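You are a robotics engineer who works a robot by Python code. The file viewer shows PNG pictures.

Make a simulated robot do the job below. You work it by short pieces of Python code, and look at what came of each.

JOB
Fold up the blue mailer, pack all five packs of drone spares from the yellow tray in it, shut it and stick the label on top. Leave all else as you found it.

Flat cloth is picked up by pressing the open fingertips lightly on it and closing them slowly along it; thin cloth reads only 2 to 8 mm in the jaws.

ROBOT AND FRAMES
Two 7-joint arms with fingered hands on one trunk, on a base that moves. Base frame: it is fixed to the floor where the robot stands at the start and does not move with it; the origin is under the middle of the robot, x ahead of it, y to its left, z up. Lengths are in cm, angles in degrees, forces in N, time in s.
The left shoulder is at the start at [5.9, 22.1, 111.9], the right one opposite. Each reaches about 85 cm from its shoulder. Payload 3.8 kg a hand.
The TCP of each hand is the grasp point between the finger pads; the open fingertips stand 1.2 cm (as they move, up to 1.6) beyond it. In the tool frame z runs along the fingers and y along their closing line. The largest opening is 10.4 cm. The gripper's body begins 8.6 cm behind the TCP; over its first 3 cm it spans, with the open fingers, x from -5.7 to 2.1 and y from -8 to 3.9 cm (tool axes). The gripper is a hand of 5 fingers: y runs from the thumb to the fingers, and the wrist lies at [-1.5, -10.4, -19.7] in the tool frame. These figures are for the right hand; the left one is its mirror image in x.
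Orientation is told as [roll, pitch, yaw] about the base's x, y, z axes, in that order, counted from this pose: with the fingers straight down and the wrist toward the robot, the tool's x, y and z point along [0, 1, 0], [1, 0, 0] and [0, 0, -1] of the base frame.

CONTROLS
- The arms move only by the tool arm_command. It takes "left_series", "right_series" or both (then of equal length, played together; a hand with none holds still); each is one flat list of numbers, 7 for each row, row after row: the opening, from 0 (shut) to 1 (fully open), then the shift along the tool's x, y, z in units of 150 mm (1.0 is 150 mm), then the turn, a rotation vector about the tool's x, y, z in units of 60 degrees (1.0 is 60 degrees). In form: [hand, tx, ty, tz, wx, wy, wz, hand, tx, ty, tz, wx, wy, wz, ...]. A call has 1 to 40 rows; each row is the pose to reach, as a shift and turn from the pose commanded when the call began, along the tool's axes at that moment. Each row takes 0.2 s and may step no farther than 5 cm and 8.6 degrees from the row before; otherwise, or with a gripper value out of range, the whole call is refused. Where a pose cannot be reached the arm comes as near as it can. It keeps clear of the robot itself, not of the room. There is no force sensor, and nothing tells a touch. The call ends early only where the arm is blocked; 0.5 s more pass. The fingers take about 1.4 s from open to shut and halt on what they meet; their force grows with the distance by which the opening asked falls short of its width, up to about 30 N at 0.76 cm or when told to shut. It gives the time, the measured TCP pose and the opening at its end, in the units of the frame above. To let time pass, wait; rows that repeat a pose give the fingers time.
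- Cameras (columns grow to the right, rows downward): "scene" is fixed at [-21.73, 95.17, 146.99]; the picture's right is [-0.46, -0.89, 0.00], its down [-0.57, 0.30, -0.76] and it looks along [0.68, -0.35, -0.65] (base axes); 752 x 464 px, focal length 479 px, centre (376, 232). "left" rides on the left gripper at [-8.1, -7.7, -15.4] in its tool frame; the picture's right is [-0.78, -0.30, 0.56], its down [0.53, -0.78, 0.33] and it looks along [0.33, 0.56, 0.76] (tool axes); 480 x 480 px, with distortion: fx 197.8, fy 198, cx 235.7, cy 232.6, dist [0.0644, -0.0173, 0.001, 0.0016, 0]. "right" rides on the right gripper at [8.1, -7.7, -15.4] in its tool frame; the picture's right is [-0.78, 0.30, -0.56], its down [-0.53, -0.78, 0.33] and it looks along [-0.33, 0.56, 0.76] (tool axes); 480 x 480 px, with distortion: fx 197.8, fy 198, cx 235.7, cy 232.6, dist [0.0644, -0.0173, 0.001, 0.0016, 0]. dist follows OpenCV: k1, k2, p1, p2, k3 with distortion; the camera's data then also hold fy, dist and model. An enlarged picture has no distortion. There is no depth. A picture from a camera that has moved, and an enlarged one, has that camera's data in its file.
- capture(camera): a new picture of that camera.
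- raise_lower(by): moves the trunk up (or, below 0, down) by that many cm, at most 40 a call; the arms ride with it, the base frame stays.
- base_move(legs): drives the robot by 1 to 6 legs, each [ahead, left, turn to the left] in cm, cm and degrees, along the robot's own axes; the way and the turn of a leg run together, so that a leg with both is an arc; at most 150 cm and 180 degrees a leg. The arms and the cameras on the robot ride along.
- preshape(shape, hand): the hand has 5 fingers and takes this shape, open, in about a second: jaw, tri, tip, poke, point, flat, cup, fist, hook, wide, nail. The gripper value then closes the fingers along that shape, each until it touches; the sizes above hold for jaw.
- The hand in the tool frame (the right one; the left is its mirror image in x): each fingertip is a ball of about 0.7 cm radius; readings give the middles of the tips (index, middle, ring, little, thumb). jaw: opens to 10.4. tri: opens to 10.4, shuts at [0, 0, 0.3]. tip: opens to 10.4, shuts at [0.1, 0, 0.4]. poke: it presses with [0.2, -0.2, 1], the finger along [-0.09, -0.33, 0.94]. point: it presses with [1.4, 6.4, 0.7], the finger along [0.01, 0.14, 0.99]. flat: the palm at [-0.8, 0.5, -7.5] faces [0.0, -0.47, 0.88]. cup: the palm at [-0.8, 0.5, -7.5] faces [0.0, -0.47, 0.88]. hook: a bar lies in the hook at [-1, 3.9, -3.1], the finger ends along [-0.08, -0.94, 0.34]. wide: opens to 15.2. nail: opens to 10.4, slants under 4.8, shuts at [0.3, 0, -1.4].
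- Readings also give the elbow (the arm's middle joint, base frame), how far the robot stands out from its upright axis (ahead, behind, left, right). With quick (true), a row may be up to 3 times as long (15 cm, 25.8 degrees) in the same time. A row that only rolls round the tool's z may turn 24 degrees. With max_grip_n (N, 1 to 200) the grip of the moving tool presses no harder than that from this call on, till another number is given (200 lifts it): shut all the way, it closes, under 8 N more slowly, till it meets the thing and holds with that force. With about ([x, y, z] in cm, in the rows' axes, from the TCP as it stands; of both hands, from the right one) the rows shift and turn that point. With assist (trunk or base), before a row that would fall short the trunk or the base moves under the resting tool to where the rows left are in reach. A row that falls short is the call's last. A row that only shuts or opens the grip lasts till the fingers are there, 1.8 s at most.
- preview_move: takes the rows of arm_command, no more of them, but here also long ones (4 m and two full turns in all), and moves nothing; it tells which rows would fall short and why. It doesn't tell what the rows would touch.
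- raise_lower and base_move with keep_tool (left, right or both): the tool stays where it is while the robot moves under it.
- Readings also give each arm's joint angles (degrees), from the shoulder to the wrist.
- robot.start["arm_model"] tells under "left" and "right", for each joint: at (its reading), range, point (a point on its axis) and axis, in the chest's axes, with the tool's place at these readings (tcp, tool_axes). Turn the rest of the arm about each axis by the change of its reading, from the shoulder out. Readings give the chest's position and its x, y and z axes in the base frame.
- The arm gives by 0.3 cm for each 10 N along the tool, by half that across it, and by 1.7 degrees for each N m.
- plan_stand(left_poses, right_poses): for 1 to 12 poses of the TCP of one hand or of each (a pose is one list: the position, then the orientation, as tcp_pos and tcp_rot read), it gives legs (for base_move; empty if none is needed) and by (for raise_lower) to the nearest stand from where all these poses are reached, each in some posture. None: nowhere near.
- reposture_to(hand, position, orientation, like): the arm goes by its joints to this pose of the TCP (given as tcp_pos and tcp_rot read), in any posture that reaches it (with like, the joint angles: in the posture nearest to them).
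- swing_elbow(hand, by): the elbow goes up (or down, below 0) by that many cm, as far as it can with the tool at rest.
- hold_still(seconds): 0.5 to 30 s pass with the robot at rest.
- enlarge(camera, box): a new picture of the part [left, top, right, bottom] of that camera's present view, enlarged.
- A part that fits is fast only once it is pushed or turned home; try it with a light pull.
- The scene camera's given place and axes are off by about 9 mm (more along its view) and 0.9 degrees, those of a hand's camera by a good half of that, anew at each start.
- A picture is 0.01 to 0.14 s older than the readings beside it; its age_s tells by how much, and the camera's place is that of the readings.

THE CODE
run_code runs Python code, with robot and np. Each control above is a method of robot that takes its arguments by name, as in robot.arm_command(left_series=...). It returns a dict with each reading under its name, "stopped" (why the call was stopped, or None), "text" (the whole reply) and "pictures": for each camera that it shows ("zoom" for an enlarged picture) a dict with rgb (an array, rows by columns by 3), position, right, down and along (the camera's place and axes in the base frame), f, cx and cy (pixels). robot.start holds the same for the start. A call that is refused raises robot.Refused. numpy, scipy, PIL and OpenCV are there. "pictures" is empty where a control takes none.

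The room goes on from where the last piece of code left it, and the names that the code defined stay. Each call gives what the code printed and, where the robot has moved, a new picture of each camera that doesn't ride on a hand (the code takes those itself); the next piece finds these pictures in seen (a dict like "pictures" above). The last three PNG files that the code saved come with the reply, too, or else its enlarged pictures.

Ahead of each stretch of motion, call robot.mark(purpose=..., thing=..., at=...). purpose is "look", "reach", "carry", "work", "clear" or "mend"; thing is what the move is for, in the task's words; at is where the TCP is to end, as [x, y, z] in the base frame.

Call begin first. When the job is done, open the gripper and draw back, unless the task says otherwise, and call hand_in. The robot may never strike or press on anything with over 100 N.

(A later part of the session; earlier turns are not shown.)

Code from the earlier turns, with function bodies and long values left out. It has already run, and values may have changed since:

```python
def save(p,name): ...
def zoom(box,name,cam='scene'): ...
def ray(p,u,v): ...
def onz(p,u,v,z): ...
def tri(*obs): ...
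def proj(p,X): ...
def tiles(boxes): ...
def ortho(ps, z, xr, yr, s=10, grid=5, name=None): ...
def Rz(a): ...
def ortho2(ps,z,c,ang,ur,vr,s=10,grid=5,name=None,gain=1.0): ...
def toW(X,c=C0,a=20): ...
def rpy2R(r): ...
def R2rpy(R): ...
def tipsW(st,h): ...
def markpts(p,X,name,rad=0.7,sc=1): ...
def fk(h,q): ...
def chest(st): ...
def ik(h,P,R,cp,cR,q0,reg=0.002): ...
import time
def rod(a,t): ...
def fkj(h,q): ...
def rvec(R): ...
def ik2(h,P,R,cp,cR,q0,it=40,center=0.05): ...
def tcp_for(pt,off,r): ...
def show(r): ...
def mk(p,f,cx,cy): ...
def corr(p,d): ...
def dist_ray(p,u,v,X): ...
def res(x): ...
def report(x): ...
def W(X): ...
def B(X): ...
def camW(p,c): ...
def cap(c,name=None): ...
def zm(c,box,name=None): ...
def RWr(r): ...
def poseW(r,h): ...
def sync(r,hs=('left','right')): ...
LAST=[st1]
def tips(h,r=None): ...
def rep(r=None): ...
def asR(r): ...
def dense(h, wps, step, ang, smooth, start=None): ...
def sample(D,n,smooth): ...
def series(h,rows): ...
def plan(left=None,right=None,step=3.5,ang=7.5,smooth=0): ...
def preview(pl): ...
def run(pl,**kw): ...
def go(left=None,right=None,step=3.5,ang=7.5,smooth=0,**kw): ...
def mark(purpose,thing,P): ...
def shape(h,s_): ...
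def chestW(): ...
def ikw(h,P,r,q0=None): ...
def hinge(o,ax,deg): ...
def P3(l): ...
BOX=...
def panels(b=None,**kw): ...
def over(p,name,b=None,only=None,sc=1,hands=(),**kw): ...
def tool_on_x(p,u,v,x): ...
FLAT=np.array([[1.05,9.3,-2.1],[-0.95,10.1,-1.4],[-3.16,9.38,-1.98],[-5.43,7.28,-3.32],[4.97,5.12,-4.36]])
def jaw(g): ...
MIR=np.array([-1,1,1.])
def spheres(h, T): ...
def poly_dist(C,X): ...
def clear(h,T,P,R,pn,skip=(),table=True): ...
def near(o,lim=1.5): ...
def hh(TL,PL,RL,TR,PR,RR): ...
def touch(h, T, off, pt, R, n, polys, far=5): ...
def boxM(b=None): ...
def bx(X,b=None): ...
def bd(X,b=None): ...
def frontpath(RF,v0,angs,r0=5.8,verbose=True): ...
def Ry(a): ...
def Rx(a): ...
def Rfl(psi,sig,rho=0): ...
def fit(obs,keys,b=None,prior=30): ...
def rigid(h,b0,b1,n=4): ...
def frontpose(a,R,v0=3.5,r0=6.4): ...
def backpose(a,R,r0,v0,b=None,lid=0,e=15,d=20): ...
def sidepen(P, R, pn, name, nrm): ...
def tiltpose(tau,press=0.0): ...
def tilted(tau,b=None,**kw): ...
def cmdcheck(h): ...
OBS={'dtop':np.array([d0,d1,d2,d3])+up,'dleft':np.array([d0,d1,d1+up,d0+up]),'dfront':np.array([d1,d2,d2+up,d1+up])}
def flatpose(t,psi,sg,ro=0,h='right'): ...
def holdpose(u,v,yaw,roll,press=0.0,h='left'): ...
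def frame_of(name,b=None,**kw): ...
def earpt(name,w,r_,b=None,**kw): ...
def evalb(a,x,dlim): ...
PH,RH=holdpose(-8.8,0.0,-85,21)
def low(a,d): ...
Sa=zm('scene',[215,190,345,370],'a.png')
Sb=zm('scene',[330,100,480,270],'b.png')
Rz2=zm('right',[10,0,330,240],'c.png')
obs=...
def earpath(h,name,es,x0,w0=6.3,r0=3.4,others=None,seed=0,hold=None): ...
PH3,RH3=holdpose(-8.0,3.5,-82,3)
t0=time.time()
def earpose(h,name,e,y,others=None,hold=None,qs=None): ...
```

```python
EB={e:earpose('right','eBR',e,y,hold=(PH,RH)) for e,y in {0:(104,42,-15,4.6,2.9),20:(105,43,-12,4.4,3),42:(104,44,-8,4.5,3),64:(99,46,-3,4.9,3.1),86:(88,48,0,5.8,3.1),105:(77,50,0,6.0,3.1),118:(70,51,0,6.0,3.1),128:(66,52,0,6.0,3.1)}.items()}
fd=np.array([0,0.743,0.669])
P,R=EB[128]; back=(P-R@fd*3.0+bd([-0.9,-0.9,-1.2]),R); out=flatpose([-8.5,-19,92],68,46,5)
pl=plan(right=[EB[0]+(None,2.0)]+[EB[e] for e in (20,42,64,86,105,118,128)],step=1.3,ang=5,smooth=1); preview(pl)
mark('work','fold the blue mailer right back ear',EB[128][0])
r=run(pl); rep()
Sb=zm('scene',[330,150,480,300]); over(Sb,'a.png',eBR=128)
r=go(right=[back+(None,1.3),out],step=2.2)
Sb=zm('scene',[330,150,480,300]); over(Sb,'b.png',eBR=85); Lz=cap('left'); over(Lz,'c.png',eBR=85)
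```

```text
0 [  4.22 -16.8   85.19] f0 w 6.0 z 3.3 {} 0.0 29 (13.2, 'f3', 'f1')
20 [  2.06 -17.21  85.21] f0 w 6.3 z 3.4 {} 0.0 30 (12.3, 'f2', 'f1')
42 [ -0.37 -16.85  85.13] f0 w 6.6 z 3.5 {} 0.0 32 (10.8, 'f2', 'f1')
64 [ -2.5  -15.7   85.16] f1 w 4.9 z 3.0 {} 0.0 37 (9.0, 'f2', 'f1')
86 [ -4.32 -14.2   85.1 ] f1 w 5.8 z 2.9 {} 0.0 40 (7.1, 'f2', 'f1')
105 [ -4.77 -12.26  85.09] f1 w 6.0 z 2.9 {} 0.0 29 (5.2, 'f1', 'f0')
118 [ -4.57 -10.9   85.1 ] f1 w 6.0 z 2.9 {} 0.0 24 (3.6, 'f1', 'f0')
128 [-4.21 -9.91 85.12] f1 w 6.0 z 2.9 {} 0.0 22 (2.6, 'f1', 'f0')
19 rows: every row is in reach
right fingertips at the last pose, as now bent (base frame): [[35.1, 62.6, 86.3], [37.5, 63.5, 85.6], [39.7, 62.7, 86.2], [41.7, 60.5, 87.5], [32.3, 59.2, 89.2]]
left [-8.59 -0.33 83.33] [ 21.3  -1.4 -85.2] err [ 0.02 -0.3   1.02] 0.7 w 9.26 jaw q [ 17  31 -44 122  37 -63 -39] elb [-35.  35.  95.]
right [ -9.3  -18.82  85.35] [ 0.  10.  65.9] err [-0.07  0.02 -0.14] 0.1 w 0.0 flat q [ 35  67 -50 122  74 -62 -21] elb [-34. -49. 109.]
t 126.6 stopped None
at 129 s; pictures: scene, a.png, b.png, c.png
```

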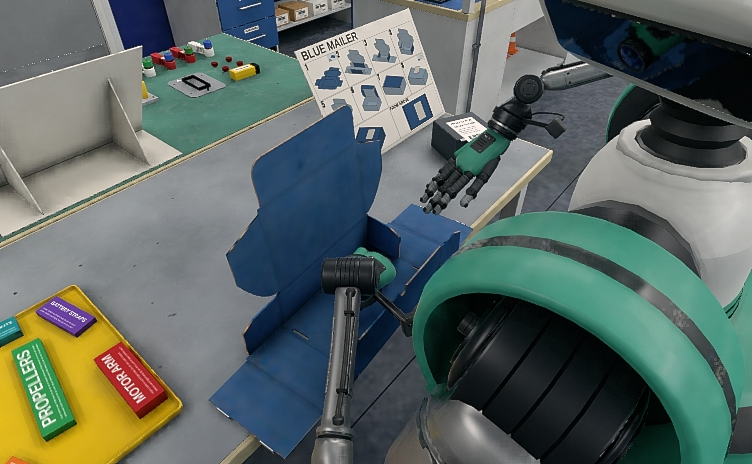

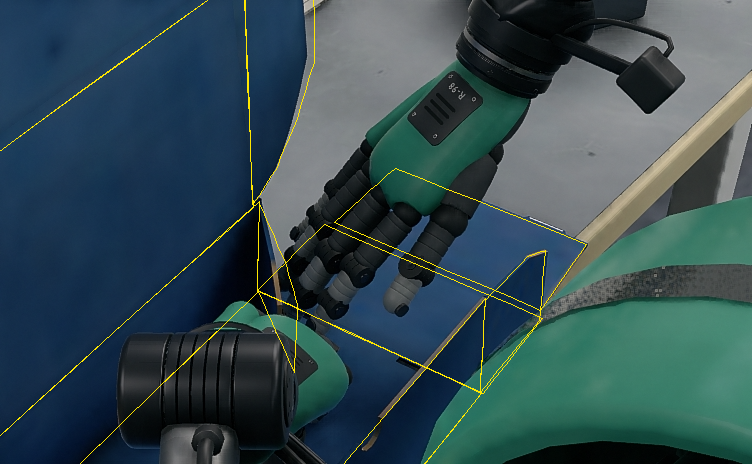

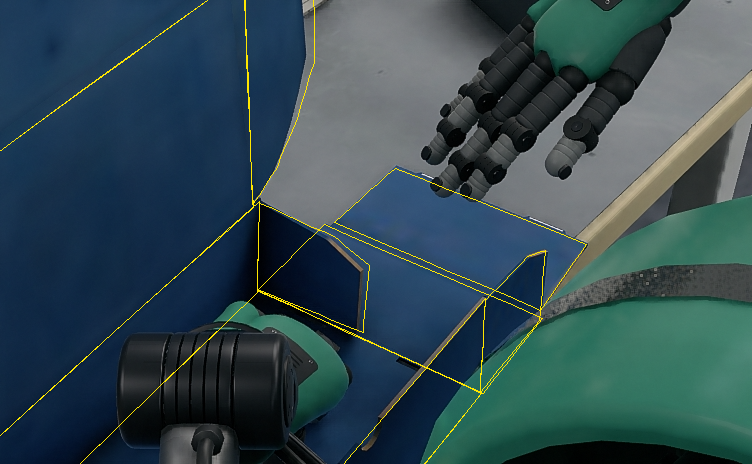

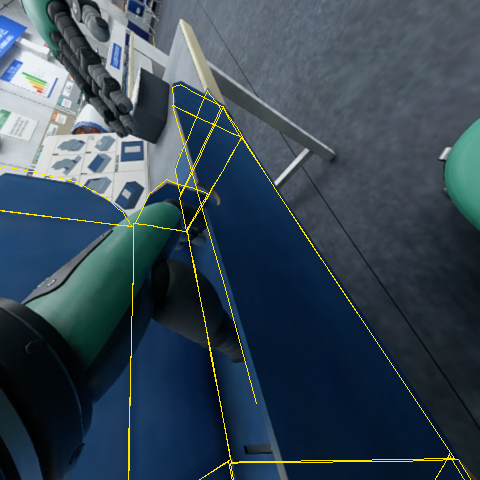

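```python
BOX.update(eBR=88,back=90,lid=-5)
EF={e:earpose('right','eFR',e,y,hold=(PH,RH)) for e,y in {-10:(64,38,15,4.6,3.2),15:(64,40,14,5.0,3.2),40:(66,43,10,5.6,3.1),64:(76,46,4,5.8,3.1),86:(92,48,0,5.5,3.1),105:(108,50,0,5.0,3.1),118:(116,51,5,4.9,3.1),128:(121,52,8,4.9,3.1)}.items()}
ap=[flatpose([-14,-24.5,90.5],72,40,10),flatpose([-18,-22,86.5],68,38,13)]
pl=plan(right=[x+(None,2.5) for x in ap]+[EF[-10]+(None,2.0)]+[EF[e] for e in (15,40,64,86,105,118,128)],step=1.3,ang=5.5,smooth=1)
print([min(v[0] for v in clear('right',FLAT,P,R,panels()).values()) for P,R,g in pl['right'][:8]])
preview(pl)
```

```text
-10 [-17.56 -18.45  85.56] f2 w 6.4 z 3.4 {} 0.0 8 (13.9, 'f1', 'f1')
15 [-14.48 -19.24  85.4 ] f2 w 7.3 z 3.3 {} 0.0 12 (13.1, 'f1', 'f1')
40 [-11.44 -18.52  85.14] f1 w 5.6 z 2.9 {} 0.0 16 (11.5, 'f1', 'f1')
64 [ -9.73 -16.8   85.04] f1 w 5.8 z 2.8 {} 0.0 23 (9.6, 'f1', 'f1')
86 [ -9.37 -14.68  85.01] f1 w 5.5 z 2.8 {'eBR': (1.2, 'f2')} 0.0 32 (7.4, 'f1', 'f1')
105 [ -9.94 -13.02  85.03] f1 w 5.0 z 2.8 {'eBR': (-0.0, 'f3')} 0.0 36 (5.5, 'f1', 'f2')
118 [-10.38 -11.99  85.05] f1 w 4.9 z 2.9 {'eBR': (-0.8, 'f3')} 0.0 32 (4.3, 'f1', 'f2')
128 [-10.79 -11.25  85.07] f0 w 2.8 z 3.9 {'eBR': (-0.1, 'f3')} 0.0 31 (3.5, 'f1', 'f2')
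[3.1, 2.8, 2.2, 1.7, 1.8, 1.8, 1.4, 0.9]
25 rows: every row is in reach
right fingertips at the last pose, as now bent (base frame): [[30.6, 57.4, 86.5], [31.6, 59.4, 85.2], [33.5, 60.8, 85.9], [36.7, 60.9, 87.1], [31.4, 53.2, 89.5]]
at 131 s; pictures: scene
```

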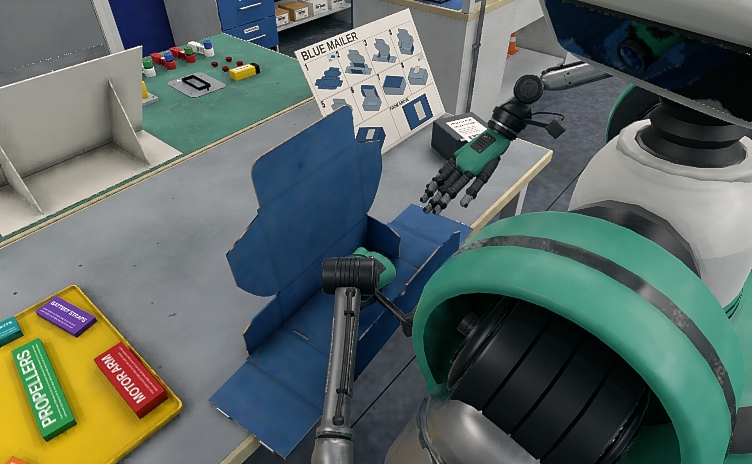

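```python
P,R=EF[118]; Pm=P+bd([-0.25,0.4,0])
pl=plan(right=[x+(None,2.5) for x in ap]+[EF[-10]+(None,2.0)]+[EF[e] for e in (15,40,64,86,105)]+[(Pm,R)],step=1.3,ang=5.5,smooth=1)
mark('work','fold the blue mailer right front ear',Pm)
r=run(pl); rep()
Sb=zm('scene',[330,150,480,300]); over(Sb,'a.png',eFR=122)
r=go(right=[(Pm-R@fd*3.0+bd([0.3,-1.1,-1.0]),R,None,1.3),flatpose([-8,-19.5,92],100,46,0)],step=2.2); rep()
Sb=zm('scene',[330,150,480,300]); over(Sb,'b.png',eFR=85); Rz_=cap('right'); over(Rz_,'c.png',eFR=85)
```

```text
left [-8.49 -0.22 83.23] [ 21.3  -1.5 -84.9] err [ 0.12 -0.19  0.92] 0.8 w 9.2 jaw q [ 17  31 -43 122  36 -63 -39] elb [-36.  35.  95.]
right [ -7.68 -21.44  85.58] [  3.4   8.8 112.8] err [ 0.02 -0.03  0.26] 0.4 w 9.61 flat q [ 44  55 -50 103  91 -87 -74] elb [-30. -45. 107.]
t 136.9 stopped None
left [-8.48 -0.21 83.23] [ 21.4  -1.4 -84.9] err [ 0.12 -0.18  0.92] 0.7 w 9.24 jaw q [ 17  31 -43 122  36 -63 -39] elb [-36.  35.  95.]
right [ -7.3  -29.73  91.46] [ -0.1   4.1 100. ] err [-0.13 -0.05  0.15] 0.1 w 0.0 flat q [ 39  72 -39 104 107 -82 -77] elb [-35. -49. 113.]
t 138.9 stopped None
at 139 s; pictures: scene, a.png, b.png, c.png
```

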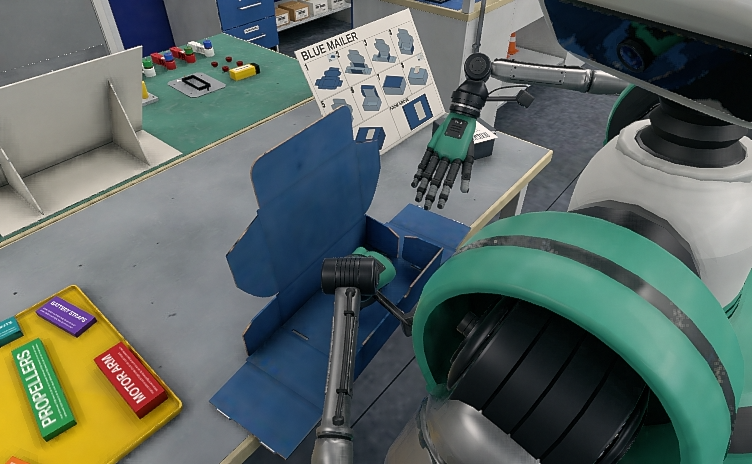

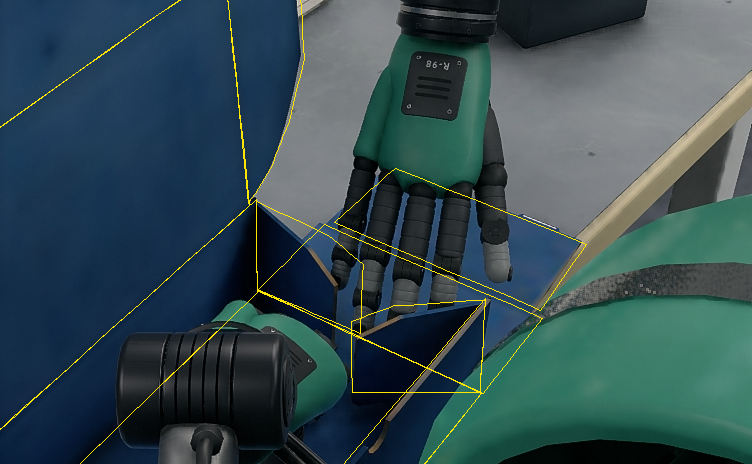

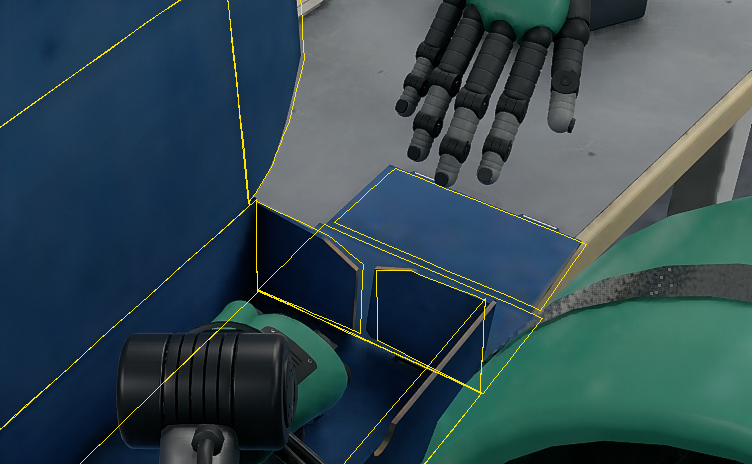

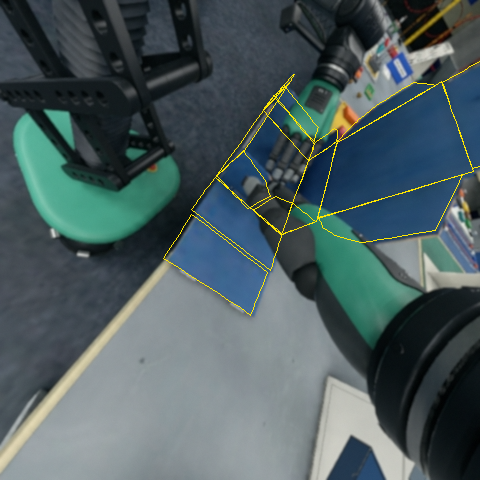

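```python
BOX.update(fit([(Sb,'front',1,493,301),(Sb,'eFR',3,413,268),(Sb,'eFR',2,375,267),(Sb,'eBR',2,358,269),(Sb,'eBR',3,322,236),(Sb,'back',1,254,200),(Sb,'iR',2,392,165),(Sb,'iR',1,587,242),(Sb,'dR',4,300,-1)][:-1],['front','eFR','eBR','back','u','yaw'],dict(BOX,eFR=85)))
def sidepose(h,s,i,y,hold=None,others=None,qs=None,verbose=True):
    # y: heading, slope, roll, u in the box, distance along the flap from the base crease
    S='R' if h=='right' else 'L'; CSh,RSh,LSh=spheres(h,FLAT); off=FLAT[1]*(MIR if h=='left' else 1); kw=dict(others or {},**{'s'+S:s,'i'+S:i}); pn=panels(**kw)
    R=Rfl(y[0]+BOX['yaw'],y[1],y[2]) if h=='right' else Rfl(-y[0]+BOX['yaw'],y[1],-y[2])
    nm,rr=('s'+S,y[4]) if y[4]<8.3 else ('i'+S,y[4]-8.6); Q=pn[nm]; o=(Q[0]+Q[3])/2; er=((Q[1]+Q[2])/2-o); er/=np.linalg.norm(er); eu=bd([1,0,0]); n=np.cross(er,eu)*(-1 if S=='R' else 1)
    P=o+er*rr+eu*y[3]-R@off; Cw=CSh@R.T
    for t in np.arange(7,-2,-0.05):
        d=np.minimum(poly_dist(P+n*t+Cw,pn['s'+S]),poly_dist(P+n*t+Cw,pn['i'+S]))-RSh-0.08
        if d.min()<=0: break
    P=P+n*t; k=d.argmin(); X=P+Cw; Xb=(X[k]-boxM()[1])@boxM()[0]; q,e_,_,mg=ikw(h,P,R,qs)
    hd=(hh(jaw(1),*hold,FLAT,P,R) if h=='right' else hh(FLAT,P,R,jaw(1),*hold)) if hold else None
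    if verbose: print(s,i,P+R@off,LSh[k],Xb.round(1),near(clear(h,FLAT,P,R,dict(pn,**OBS),skip=('s'+S,'i'+S)),1.6),round(e_,1),round(mg),hd)
    return P,R
PH4,RH4=holdpose(-8.5,4.8,-81,8); print(near(clear('left',jaw(1),PH4,RH4,panels(sR=90,iR=90),skip=('base',),table=False),3))
SP={k:sidepose('right',k[0],k[1],y,hold=(PH4,RH4)) for k,y in {(0,0):(40,16,16,-7.6,6.0),(15,2):(42,16,14,-7.4,6.4),(30,4):(48,16,10,-6.6,7.2),(45,6):(62,19,4,-4.5,8.8),(60,8):(78,23,0,-2,10.5),(75,10):(88,26,0,-0.3,12),(90,15):(90,28,0,0.3,13.5),(90,45):(90,30,0,0.3,14),(90,70):(90,34,0,0.3,14.2),(90,95):(90,42,0,0.3,14.3),(90,115):(90,52,0,0.3,14.3),(90,132):(90,62,0,0.3,14.3)}.items()}
```

```text
{'front': 87.81, 'eFR': 88.66, 'eBR': 91.15, 'back': 90.71, 'u': -7.71, 'yaw': 5.37} res [0.06 0.12 0.09 0.08 0.12 0.12 0.14 0.26]
{'sL': (0.5, 'th')}
0 0 [-13.53 -20.15  81.  ] f1 [ -9.  -19.9  -0.6] {'table': (0.1, 'f2')} 26.9 1 (18.5, 'f0', 'f0')
15 2 [-13.28 -20.58  82.84] f1 [ -8.7 -20.4   1.2] {'table': (-0.0, 'f2')} 18.9 1 (18.8, 'f0', 'f1')
30 4 [-12.44 -21.04  84.5 ] f0 [ -8.7 -19.1   2.9] {'table': (1.5, 'f3')} 9.3 1 (19.1, 'f0', 'f1')
45 6 [-10.34 -20.89  87.77] f0 [ -6.7 -19.7   6. ] {} 2.7 1 (18.6, 'f1', 'f1')
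60 8 [ -7.98 -19.3   91.15] f1 [ -2.  -18.4   8.9] {} 0.0 39 (17.1, 'f1', 'f1')
75 10 [ -6.52 -16.7   93.84] f1 [ -0.3 -15.9  11.6] {} 0.0 37 (15.3, 'f1', 'f1')
90 15 [ -6.28 -12.82  95.72] f1 [  0.3 -12.1  13.5] {} 0.0 38 (12.7, 'f1', 'f1')
90 45 [-6.55 -9.93 95.1 ] f1 [ 0.3 -9.2 12.9] {} 0.0 39 (10.0, 'f1', 'f1')
90 70 [-6.72 -8.11 93.31] f1 [ 0.3 -7.4 11.1] {} 0.0 37 (7.5, 'f1', 'f1')
90 95 [-6.8  -7.28 90.86] f1 [ 0.3 -6.5  8.7] {} 0.0 34 (5.4, 'f1', 'f1')
90 115 [-6.78 -7.47 88.79] f1 [ 0.3 -6.7  6.6] {} 0.0 32 (5.0, 'f1', 'f1')
90 132 [-6.72 -8.17 87.19] f1 [ 0.3 -7.4  5. ] {} 0.0 31 (5.6, 'f1', 'f1')
at 139 s; pictures: none, as the robot has not moved
```

```python
SP={}; qs=np.array([-10,50,-20,125,40,-20,10.])
for k,y in {(0,0):(25,17,12,-7.55,5.4),(15,2):(27,17,10,-7.45,5.9),(30,4):(36,17,8,-6.7,6.9),(45,6):(52,19,4,-4.8,8.7),(60,8):(70,23,0,-2.3,10.5),(75,10):(85,26,0,-0.5,12),(90,15):(90,28,0,0.3,13.5),(90,45):(90,30,0,0.3,14),(90,70):(90,34,0,0.3,14.2),(90,95):(90,42,0,0.3,14.3),(90,115):(90,52,0,0.3,14.3),(90,132):(90,62,0,0.3,14.3)}.items():
    SP[k]=sidepose('right',k[0],k[1],y,hold=(PH4,RH4),qs=qs); qs=ikw('right',*SP[k],qs)[0]
P0,R0s=SP[(0,0)]; P0=P0+[0,0,-0.5]; t0_=P0+R0s@FLAT[1]
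ap=[flatpose([-14,-23,90],72,34,5),flatpose([-17.5,-21.5,85.5],45,22,10),(P0+[-3.3,-1.2,0.6],R0s),(P0+[-2,-0.6,-0.1],R0s),(P0,R0s)]
pl=plan(left=[(PH+[0,0.3,0.9],RH,None,0.9),(PH4+[0,-0.3,1.3],RH4,None,1.6),(PH4+[0,0,0.2],RH4,None,0.6),(PH4+[0,0,-0.9],RH4,None,0.4)],right=ap[:3]+[ap[3]+(None,1.0),ap[4]+(None,1.0)],step=2.8)
print([min(v[0] for v in clear('right',FLAT,P,R,panels()).values()) for P,R,g in pl['right']]); preview(pl)
```

```text
0 0 [-13.53 -19.55  81.1 ] f1 [ -8.4 -18.5  -0.8] {'table': (0.6, 'f2')} 0.0 6 (17.4, 'f0', 'f0')
15 2 [-13.38 -20.09  82.76] f1 [ -8.3 -19.1   0.9] {'table': (0.5, 'f2')} 0.1 1 (17.9, 'f0', 'f0')
30 4 [-12.55 -20.89  84.18] f0 [ -8.6 -18.5   2.5] {'table': (1.4, 'f2')} 0.0 1 (18.7, 'f0', 'f0')
45 6 [-10.63 -21.09  87.5 ] f0 [ -7.  -19.4   5.8] {} 0.0 24 (18.8, 'f1', 'f1')
60 8 [ -8.28 -19.32  91.15] f1 [ -2.3 -18.4   8.9] {} 0.0 34 (17.1, 'f1', 'f1')
75 10 [ -6.72 -16.72  93.84] f1 [ -0.5 -15.9  11.6] {} 0.0 43 (15.3, 'f1', 'f1')
90 15 [ -6.28 -12.82  95.72] f1 [  0.3 -12.1  13.5] {} 0.0 42 (12.7, 'f1', 'f1')
90 45 [-6.55 -9.93 95.1 ] f1 [ 0.3 -9.2 12.9] {} 0.0 39 (10.0, 'f1', 'f1')
90 70 [-6.72 -8.11 93.31] f1 [ 0.3 -7.4 11.1] {} 0.0 37 (7.5, 'f1', 'f1')
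90 95 [-6.8  -7.28 90.86] f1 [ 0.3 -6.5  8.7] {} 0.0 34 (5.4, 'f1', 'f1')
90 115 [-6.78 -7.47 88.79] f1 [ 0.3 -6.7  6.6] {} 0.0 32 (5.0, 'f1', 'f1')
90 132 [-6.72 -8.17 87.19] f1 [ 0.3 -7.4  5. ] {} 0.0 31 (5.6, 'f1', 'f1')
[5.8, 6.2, 6.8, 7.2, 6.6, 5.6, 4.7, 4.0, 3.6, 2.2, 1.9, 1.6, 1.3, 0.9, 0.5]
15 rows: every row is in reach
left fingertips at the last pose, as now bent (base frame): [[30.4, 69.8, 82.0], [31.9, 70.4, 82.2], [33.2, 71.3, 82.9], [34.3, 72.1, 85.1], [24.8, 79.8, 82.4]]
right fingertips at the last pose, as now bent (base frame): [[30.4, 50.9, 81.8], [32.8, 50.3, 81.4], [33.9, 48.3, 80.9], [33.7, 44.9, 80.3], [25.4, 49.3, 82.8]]
at 141 s; pictures: scene
```

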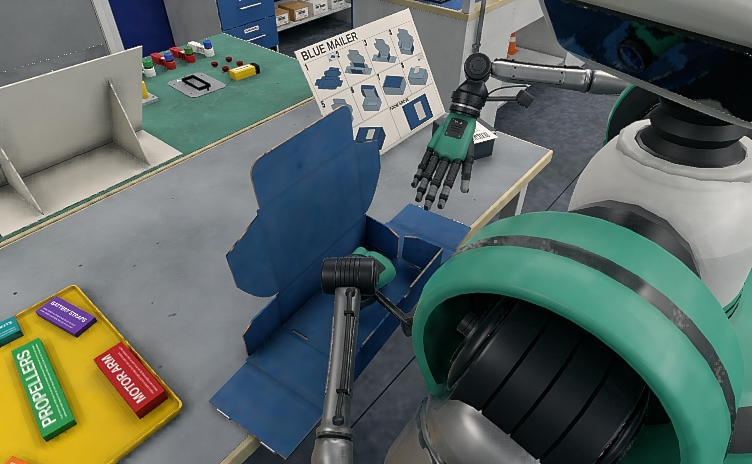

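```python
P0=P0+[0,0,-0.8]
ap=[flatpose([-14,-23,90],72,34,5),flatpose([-17.5,-21.5,85],45,22,10),(P0+[-3.3,-1.2,0.6],R0s),(P0+[-2,-0.6,-0.1],R0s),(P0,R0s)]
pl=plan(left=[(PH+[0,0.3,0.9],RH,None,0.9),(PH4+[0,-0.3,1.3],RH4,None,1.6),(PH4+[0,0,0.2],RH4,None,0.6),(PH4+[0,0,-0.9],RH4,None,0.4)],right=ap[:3]+[ap[3]+(None,1.0),ap[4]+(None,1.0)],step=2.8)
mark('reach','blue mailer right side flap',P0)
r=run(pl); rep(); print(tips('right'),tips('left'))
Rz_=cap('right'); over(Rz_,'a.png'); Lz=cap('left'); over(Lz,'b.png')
```

```text
left [-8.27  4.71 83.21] [  8.3  -1.  -80.7] err [-0.04 -0.08  0.81] 0.9 w 10.06 jaw q [ 17  34 -35 118  52 -70 -39] elb [-35.  37.  96.]
right [-22.13 -21.56  74.64] [ 12.7 -24.2  21.8] err [-0.02  0.06  0.03] 0.3 w 9.59 flat q [-52  12  15 122  93 -36 -77] elb [-65. -29. 103.]
t 145.6 stopped None
[[-15.25 -18.12  81.1 ]
 [-13.26 -19.6   80.57]
 [-13.17 -21.93  80.12]
 [-14.51 -24.92  79.49]
 [-20.43 -17.81  81.92]] [[-7.93 -1.12 82.96]
 [-6.25 -0.95 83.26]
 [-4.73 -0.65 83.73]
 [-3.45 -0.18 85.99]
 [-9.22 10.68 83.01]]
at 146 s; pictures: scene, a.png, b.png
```

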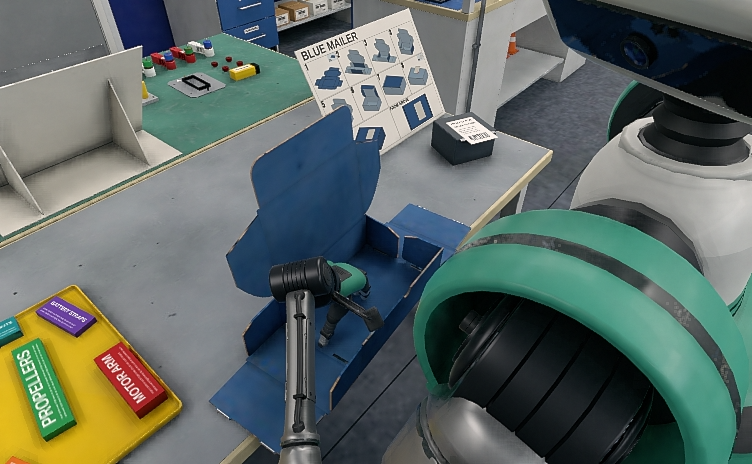

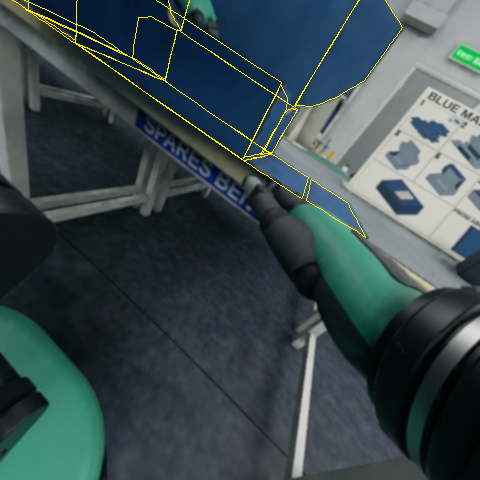

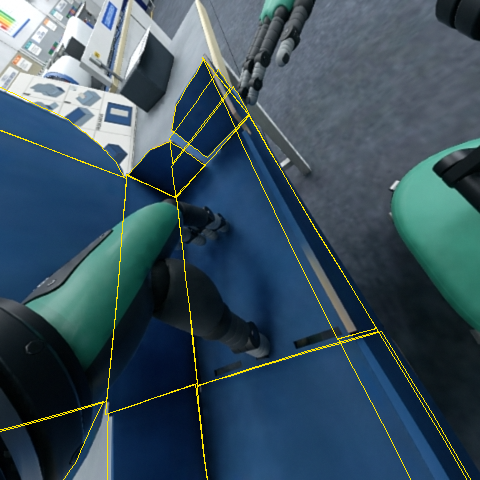

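```python
ks=list(SP)
pl=plan(right=[SP[k] for k in ks[:4]],step=1.2,ang=5,smooth=0); preview(pl)
mark('work','fold the blue mailer right side wall',SP[(90,132)][0])
r=run(pl); rep()
Sb=zm('scene',[330,150,480,300]); over(Sb,'a.png',sR=45,iR=6); Lz=cap('left'); over(Lz,'b.png',sR=45,iR=6)
```

```text
11 rows: every row is in reach
right fingertips at the last pose, as now bent (base frame): [[33.5, 49.6, 88.5], [36.0, 50.3, 88.3], [37.8, 48.9, 88.1], [39.5, 46.0, 87.9], [29.9, 45.8, 89.2]]
left [-8.11  4.82 83.21] [  8.4  -0.6 -80.2] err [0.13 0.02 0.81] 1.0 w 9.23 jaw q [ 17  34 -35 118  52 -70 -38] elb [-35.  37.  96.]
right [-16.46 -27.55  82.18] [  3.9 -22.7  54.5] err [ 0.12  0.08 -0.16] 0.3 w 0.0 flat q [-38  38  24 118 103 -59 -75] elb [-56. -41. 103.]
t 148.3 stopped None
at 149 s; pictures: scene, a.png, b.png
```

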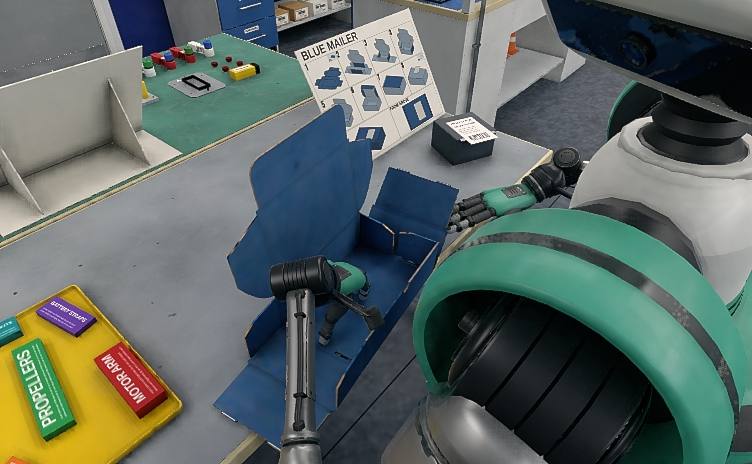

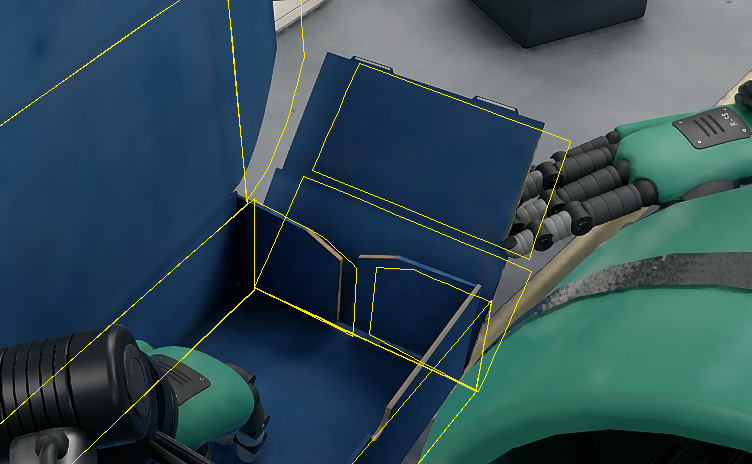

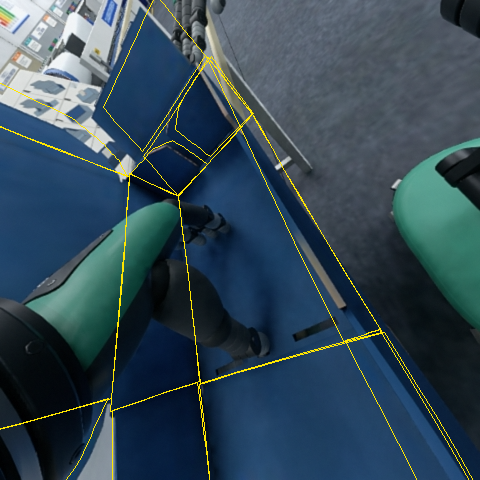

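```python
Sa=zm('scene',[205,190,365,450],'a.png')
obs=[(Sb,'iR',2,327,52),(Sb,'iR',1,544,122),(Sb,'sR',2,276,169),(Sb,'front',1,479,286),(Sb,'eFR',3,399,256),(Sb,'eFR',2,360,256),(Sb,'eBR',2,342,258),(Sb,'eBR',3,309,230),(Sb,'back',1,238,191),(Lz,'front',2,344,308),(Lz,'back',2,109,400)]
TB=dict(BOX,sR=45,iR=6); TB.update(fit(obs,['u','v','yaw','sR','iR','front','back','eFR','eBR'],TB)); over(Sa,'a.png',TB); over(Lz,'b.png',TB); over(Sb,'c.png',TB)
print((tips('right')-boxM(TB)[1])@boxM(TB)[0])
```

```text
{'u': -6.69, 'v': -1.21, 'yaw': 8.43, 'sR': 46.45, 'iR': 5.7, 'front': 83.63, 'back': 93.22, 'eFR': 93.77, 'eBR': 90.34} res [0.12 0.11 0.27 0.23 0.08 0.05 0.07 0.07 0.04 0.27 0.57]
[[ -8.8  -18.18   6.09]
 [ -6.34 -19.04   5.62]
 [ -5.32 -21.17   5.71]
 [ -5.56 -24.4    5.53]
 [-13.83 -19.68   6.71]]
at 151 s; pictures: a.png, b.png, c.png
```

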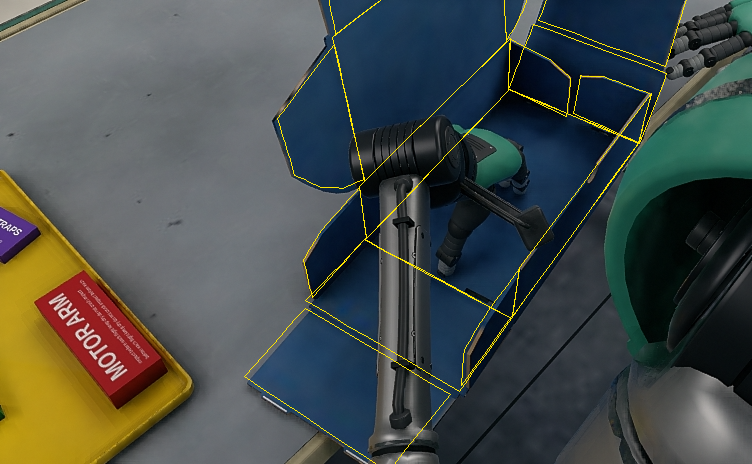

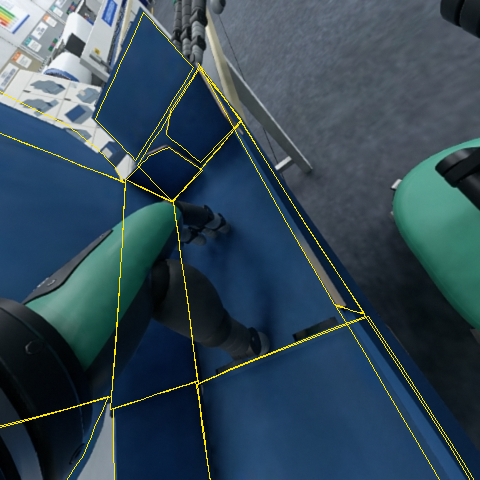

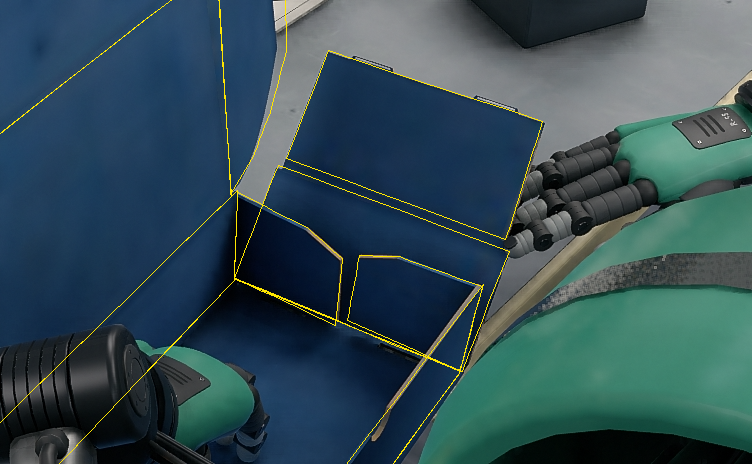

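```python
BOX.update(TB); BOX.update(sR=0,iR=0)
SP={}; qs=np.array(LAST[0]['right_joint angles'])
for k,y in {(47,6):(78,20,-7,-6.4,8.9),(58,8):(82,23,-5,-3.5,10.2),(74,10):(86,26,-2,-0.7,12),(90,15):(88,28,0,0.3,13.5),(90,45):(88,30,0,0.3,14),(90,70):(88,34,0,0.3,14.2),(90,95):(88,42,0,0.3,14.3),(90,115):(88,52,0,0.3,14.3),(90,132):(88,62,0,0.3,14.3),(90,145):(88,70,0,0.3,14.3)}.items():
    SP[k]=sidepose('right',k[0],k[1],y,hold=(PH4,RH4),qs=qs); qs=ikw('right',*SP[k],qs)[0]
ks=list(SP); pl=plan(right=[SP[k] for k in ks[:7]],step=1.4,ang=6); pv=preview(pl)
if 'every row' in pv['text']:
    r=run(pl); rep()
    Sb=zm('scene',[320,150,470,300]); over(Sb,'a.png',sR=90,iR=92); Lz=cap('left'); over(Lz,'b.png',sR=90,iR=92)
```

```text
47 6 [-10.19 -21.26  88.3 ] f1 [ -6.4 -19.3   6.1] {} 0.0 33 (18.9, 'f1', 'f1')
58 8 [ -7.43 -20.08  90.67] f1 [ -3.5 -18.6   8.5] {} 0.0 31 (17.7, 'f1', 'f1')
74 10 [ -5.02 -17.26  93.78] f1 [ -0.7 -16.1  11.6] {} 0.0 30 (15.9, 'f1', 'f1')
90 15 [ -4.62 -13.11  95.72] f1 [  0.3 -12.1  13.5] {} 0.0 32 (13.1, 'f1', 'f1')
90 45 [ -5.05 -10.25  95.1 ] f1 [ 0.3 -9.2 12.9] {} 0.0 36 (10.4, 'f1', 'f1')
90 70 [-5.32 -8.44 93.31] f1 [ 0.3 -7.4 11.1] {} 0.0 39 (7.9, 'f1', 'f1')
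90 95 [-5.44 -7.61 90.86] f1 [ 0.3 -6.5  8.7] {} 0.0 39 (5.9, 'f1', 'f1')
90 115 [-5.41 -7.8  88.79] f1 [ 0.3 -6.7  6.6] {} 0.0 36 (5.5, 'f1', 'f1')
90 132 [-5.31 -8.5  87.19] f1 [ 0.3 -7.4  5. ] {} 0.0 35 (6.1, 'f1', 'f1')
90 145 [-5.18 -9.32 86.14] f1 [ 0.3 -8.2  3.9] {'eFR': (1.2, 'th')} 0.0 34 (7.0, 'f1', 'f1')
21 rows: every row is in reach
right fingertips at the last pose, as now bent (base frame): [[33.6, 63.1, 92.1], [35.2, 64.9, 91.3], [37.5, 65.4, 91.9], [40.6, 64.4, 92.8], [33.1, 58.3, 94.2]]
left [-8.36  4.68 83.19] [  8.4  -0.7 -80.9] err [-0.13 -0.12  0.79] 0.7 w 9.1 jaw q [ 18  34 -35 118  52 -70 -39] elb [-35.  37.  96.]
right [ -5.34 -17.81  89.4 ] [ 0.1 -0.6 96.2] err [-0.09 -0.06 -0.06] 0.7 w 0.0 flat q [ 30  46 -26 105  86 -88 -62] elb [-31. -42. 102.]
t 157.4 stopped None
at 158 s; pictures: scene, a.png, b.png
```

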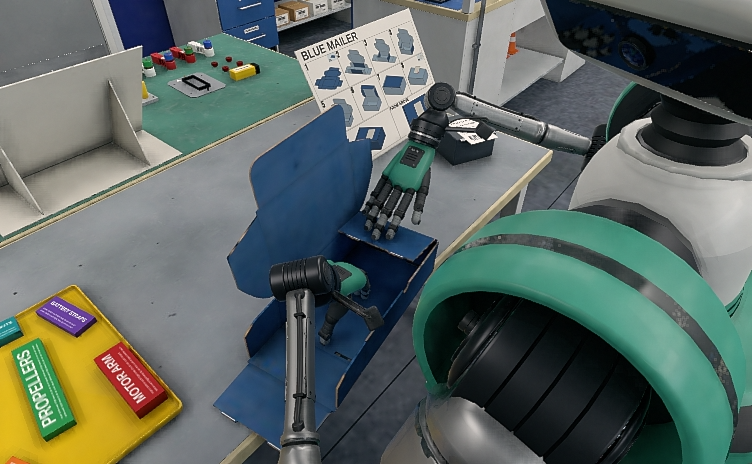

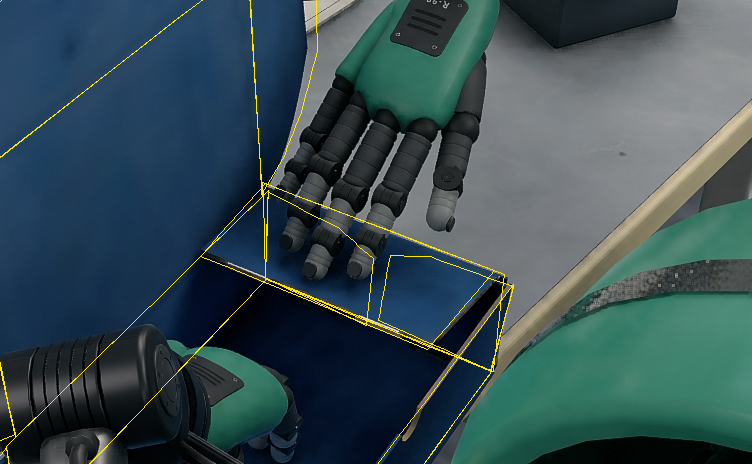

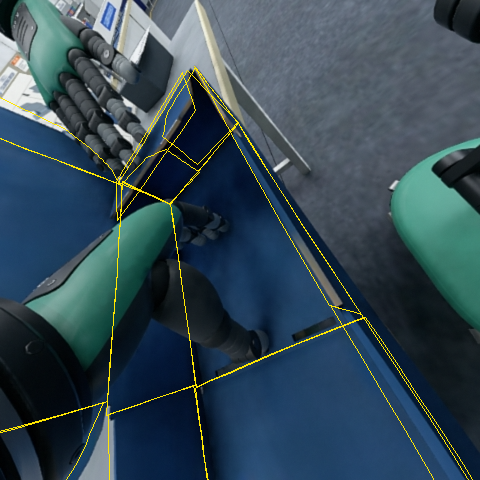

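```python
for k,y in {(90,115):(88,52,0,0.0,14.7),(90,132):(88,63,0,0.0,14.9),(90,145):(88,72,0,0.0,15.0),(90,155):(88,80,0,0.0,15.0)}.items():
    SP[k]=sidepose('right',k[0],k[1],y,hold=(PH4,RH4),qs=qs); qs=ikw('right',*SP[k],qs)[0]
pl=plan(right=[SP[k] for k in ((90,115),(90,132),(90,145))],step=1.0,ang=5); pv=preview(pl)
if 'every row' in pv['text']:
    r=run(pl); rep(); print(r['right_fingertips'])
    Sb=zm('scene',[320,150,470,300]); over(Sb,'a.png',sR=90,iR=145); Lz=cap('left'); over(Lz,'b.png',sR=90,iR=145); Lz2=zm('left',[100,40,280,220],'c.png')
```

```text
90 115 [-5.76 -7.49 88.62] f1 [ 0.  -6.3  6.4] {} 0.0 35 (5.1, 'f1', 'f1')
90 132 [-5.67 -8.1  86.79] f1 [ 0.  -7.   4.6] {} 0.0 34 (5.6, 'f1', 'f1')
90 145 [-5.54 -8.97 85.57] f1 [-0.  -7.8  3.4] {'eFR': (1.4, 'th')} 0.0 33 (6.6, 'f1', 'f1')
90 155 [-5.41 -9.85 84.85] f1 [-0.  -8.7  2.6] {'eFR': (1.1, 'th')} 0.0 30 (7.5, 'f1', 'f1')
6 rows: every row is in reach
right fingertips at the last pose, as now bent (base frame): [[33.8, 62.2, 86.7], [35.4, 64.1, 85.9], [37.7, 64.6, 86.6], [40.3, 64.1, 88.6], [32.5, 58.9, 90.7]]
left [-8.37  4.69 83.19] [  8.4  -0.9 -81.1] err [-0.13 -0.1   0.79] 0.8 w 9.05 jaw q [ 18  34 -35 118  53 -70 -39] elb [-35.  37.  96.]
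right [ -5.54 -18.34  89.63] [-0.2 29.7 96.2] err [-0.11  0.13  0.22] 0.4 w 0.0 flat q [  43   41  -44  111   63 -102  -46] elb [-27. -40. 103.]
t 161.5 stopped None
[[1.24, 9.64, -2.4], [-1.07, 10.7, -1.97], [-3.36, 9.76, -2.36], [-5.42, 7.44, -3.2], [3.97, 5.69, -4.66]]
at 162 s; pictures: scene, a.png, b.png, c.png
```

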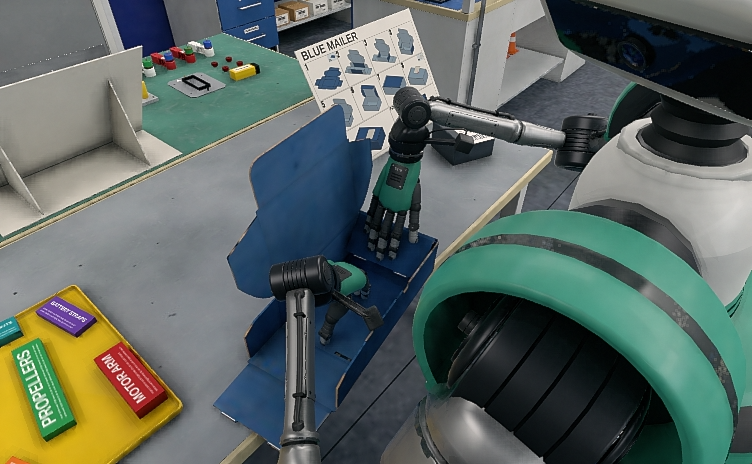

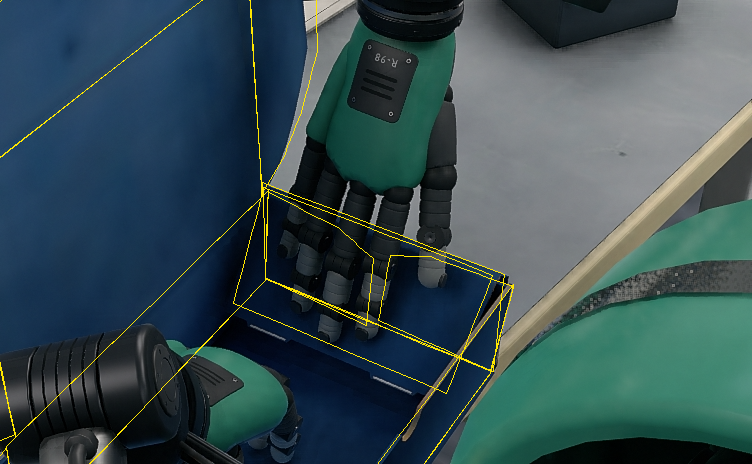

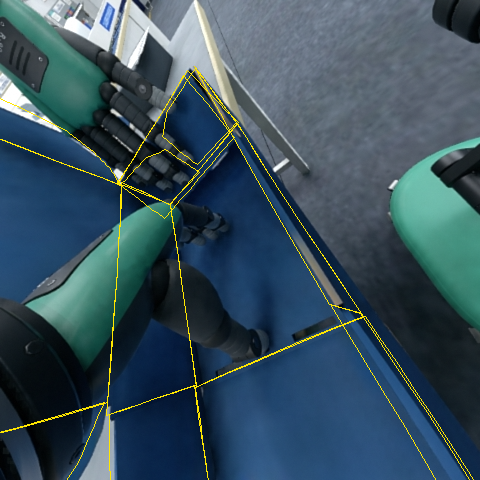

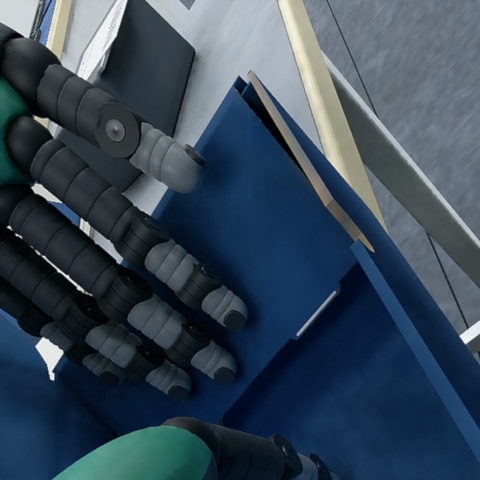

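```python
r=go(right=[(None,None,0.85)]); rep(); print(r['right_fingertips'])
print((tips('right')-boxM()[1])@boxM()[0])
Sb=zm('scene',[320,150,470,300]); over(Sb,'a.png',sR=90,iR=145); Lz2=zm('left',[100,40,280,220],'c.png')
```

```text
left [-8.35  4.64 83.19] [  8.3  -0.6 -80.9] err [-0.11 -0.16  0.79] 0.5 w 9.02 jaw q [ 18  34 -36 118  52 -70 -39] elb [-35.  37.  96.]
right [ -5.56 -18.54  89.58] [ 0.  29.7 96.3] err [-0.13 -0.08  0.17] 0.3 w 0.0 flat q [  43   41  -44  111   63 -102  -46] elb [-27. -40. 103.]
t 169.5 stopped None
[[1.24, 9.64, -2.4], [-1.11, 10.6, -2.02], [-3.36, 9.76, -2.36], [-5.46, 7.27, -3.37], [3.97, 5.69, -4.66]]
[[-2.31 -7.71  4.69]
 [ 0.06 -7.15  3.88]
 [ 2.29 -7.8   4.59]
 [ 4.33 -9.54  6.71]
 [-5.12 -9.92  8.61]]
at 170 s; pictures: scene, a.png, c.png
```

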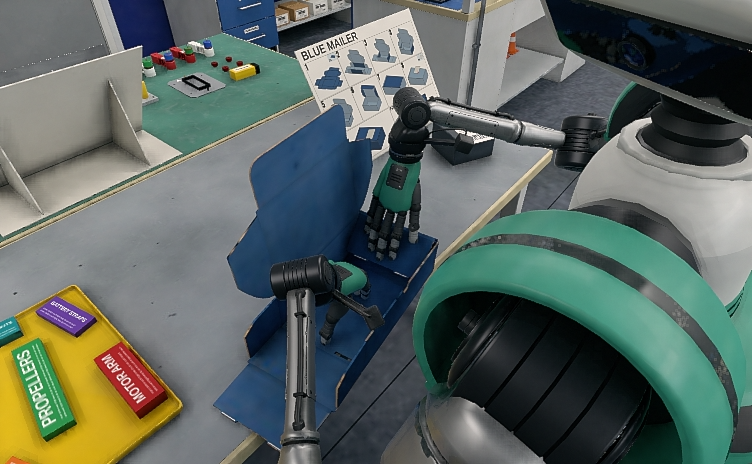

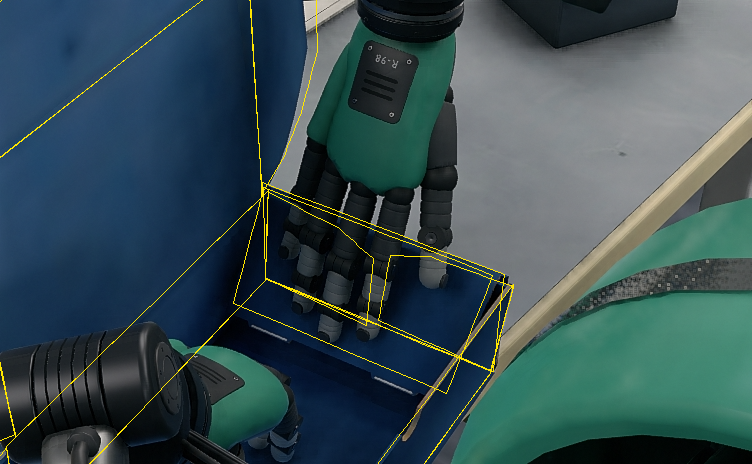

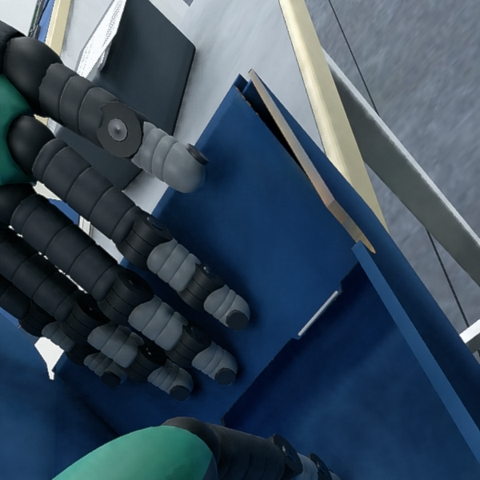

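```python
def RB(yaw,pitch=0,roll=0): return RWr([roll,pitch,yaw+BOX['yaw']])
Pj=bx([-0.8,-15.3,12.6]); Rj=RB(90,-24)
w=[SP[(90,115)]+(1.0,1.3),SP[(90,95)]+(1.0,1.6),flatpose(bx([0.2,-8.2,13]),96,30,0)+(1.0,),(Pj,Rj,1.0)]
pl=plan(right=w,step=2.2,ang=7); pv=preview(pl)
print(near(clear('right',FLAT,Pj,Rj,panels(sR=62,iR=88)),3),near(clear('right',jaw(1),Pj,Rj,panels(sR=62,iR=88)),3),hh(jaw(1),PH4,RH4,FLAT,Pj,Rj))
mark('reach','blue mailer right side wall',Pj)
r=run(pl); rep()
Sb=zm('scene',[320,150,470,300]); over(Sb,'a.png',sR=62,iR=88); Lz=cap('left'); over(Lz,'b.png',sR=62,iR=88); Rz_=cap('right'); over(Rz_,'c.png',sR=62,iR=88)
```

```text
8 rows: every row is in reach
right fingertips at the last pose, as now bent (base frame): [[33.9, 62.5, 100.9], [35.3, 64.6, 100.9], [37.6, 65.0, 101.0], [40.7, 63.9, 100.8], [33.8, 57.2, 101.4]]
{'lid': (2.7, 'f3'), 'dR': (2.9, 'f3')} {'iR': (2.4, 'f1')} (11.2, 'palm', 'f1')
left [-8.37  4.63 83.21] [  8.3  -0.6 -80.7] err [-0.14 -0.17  0.81] 0.6 w 9.14 jaw q [ 18  34 -35 118  52 -70 -39] elb [-35.  37.  96.]
right [ -5.15 -16.4   94.87] [  0.2 -24.1  98.6] err [0.09 0.06 0.07] 0.3 w 0.0 flat q [ 27  43 -16  98 107 -90 -71] elb [-32. -41. 101.]
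t 174.2 stopped None
at 175 s; pictures: scene, a.png, b.png, c.png
```

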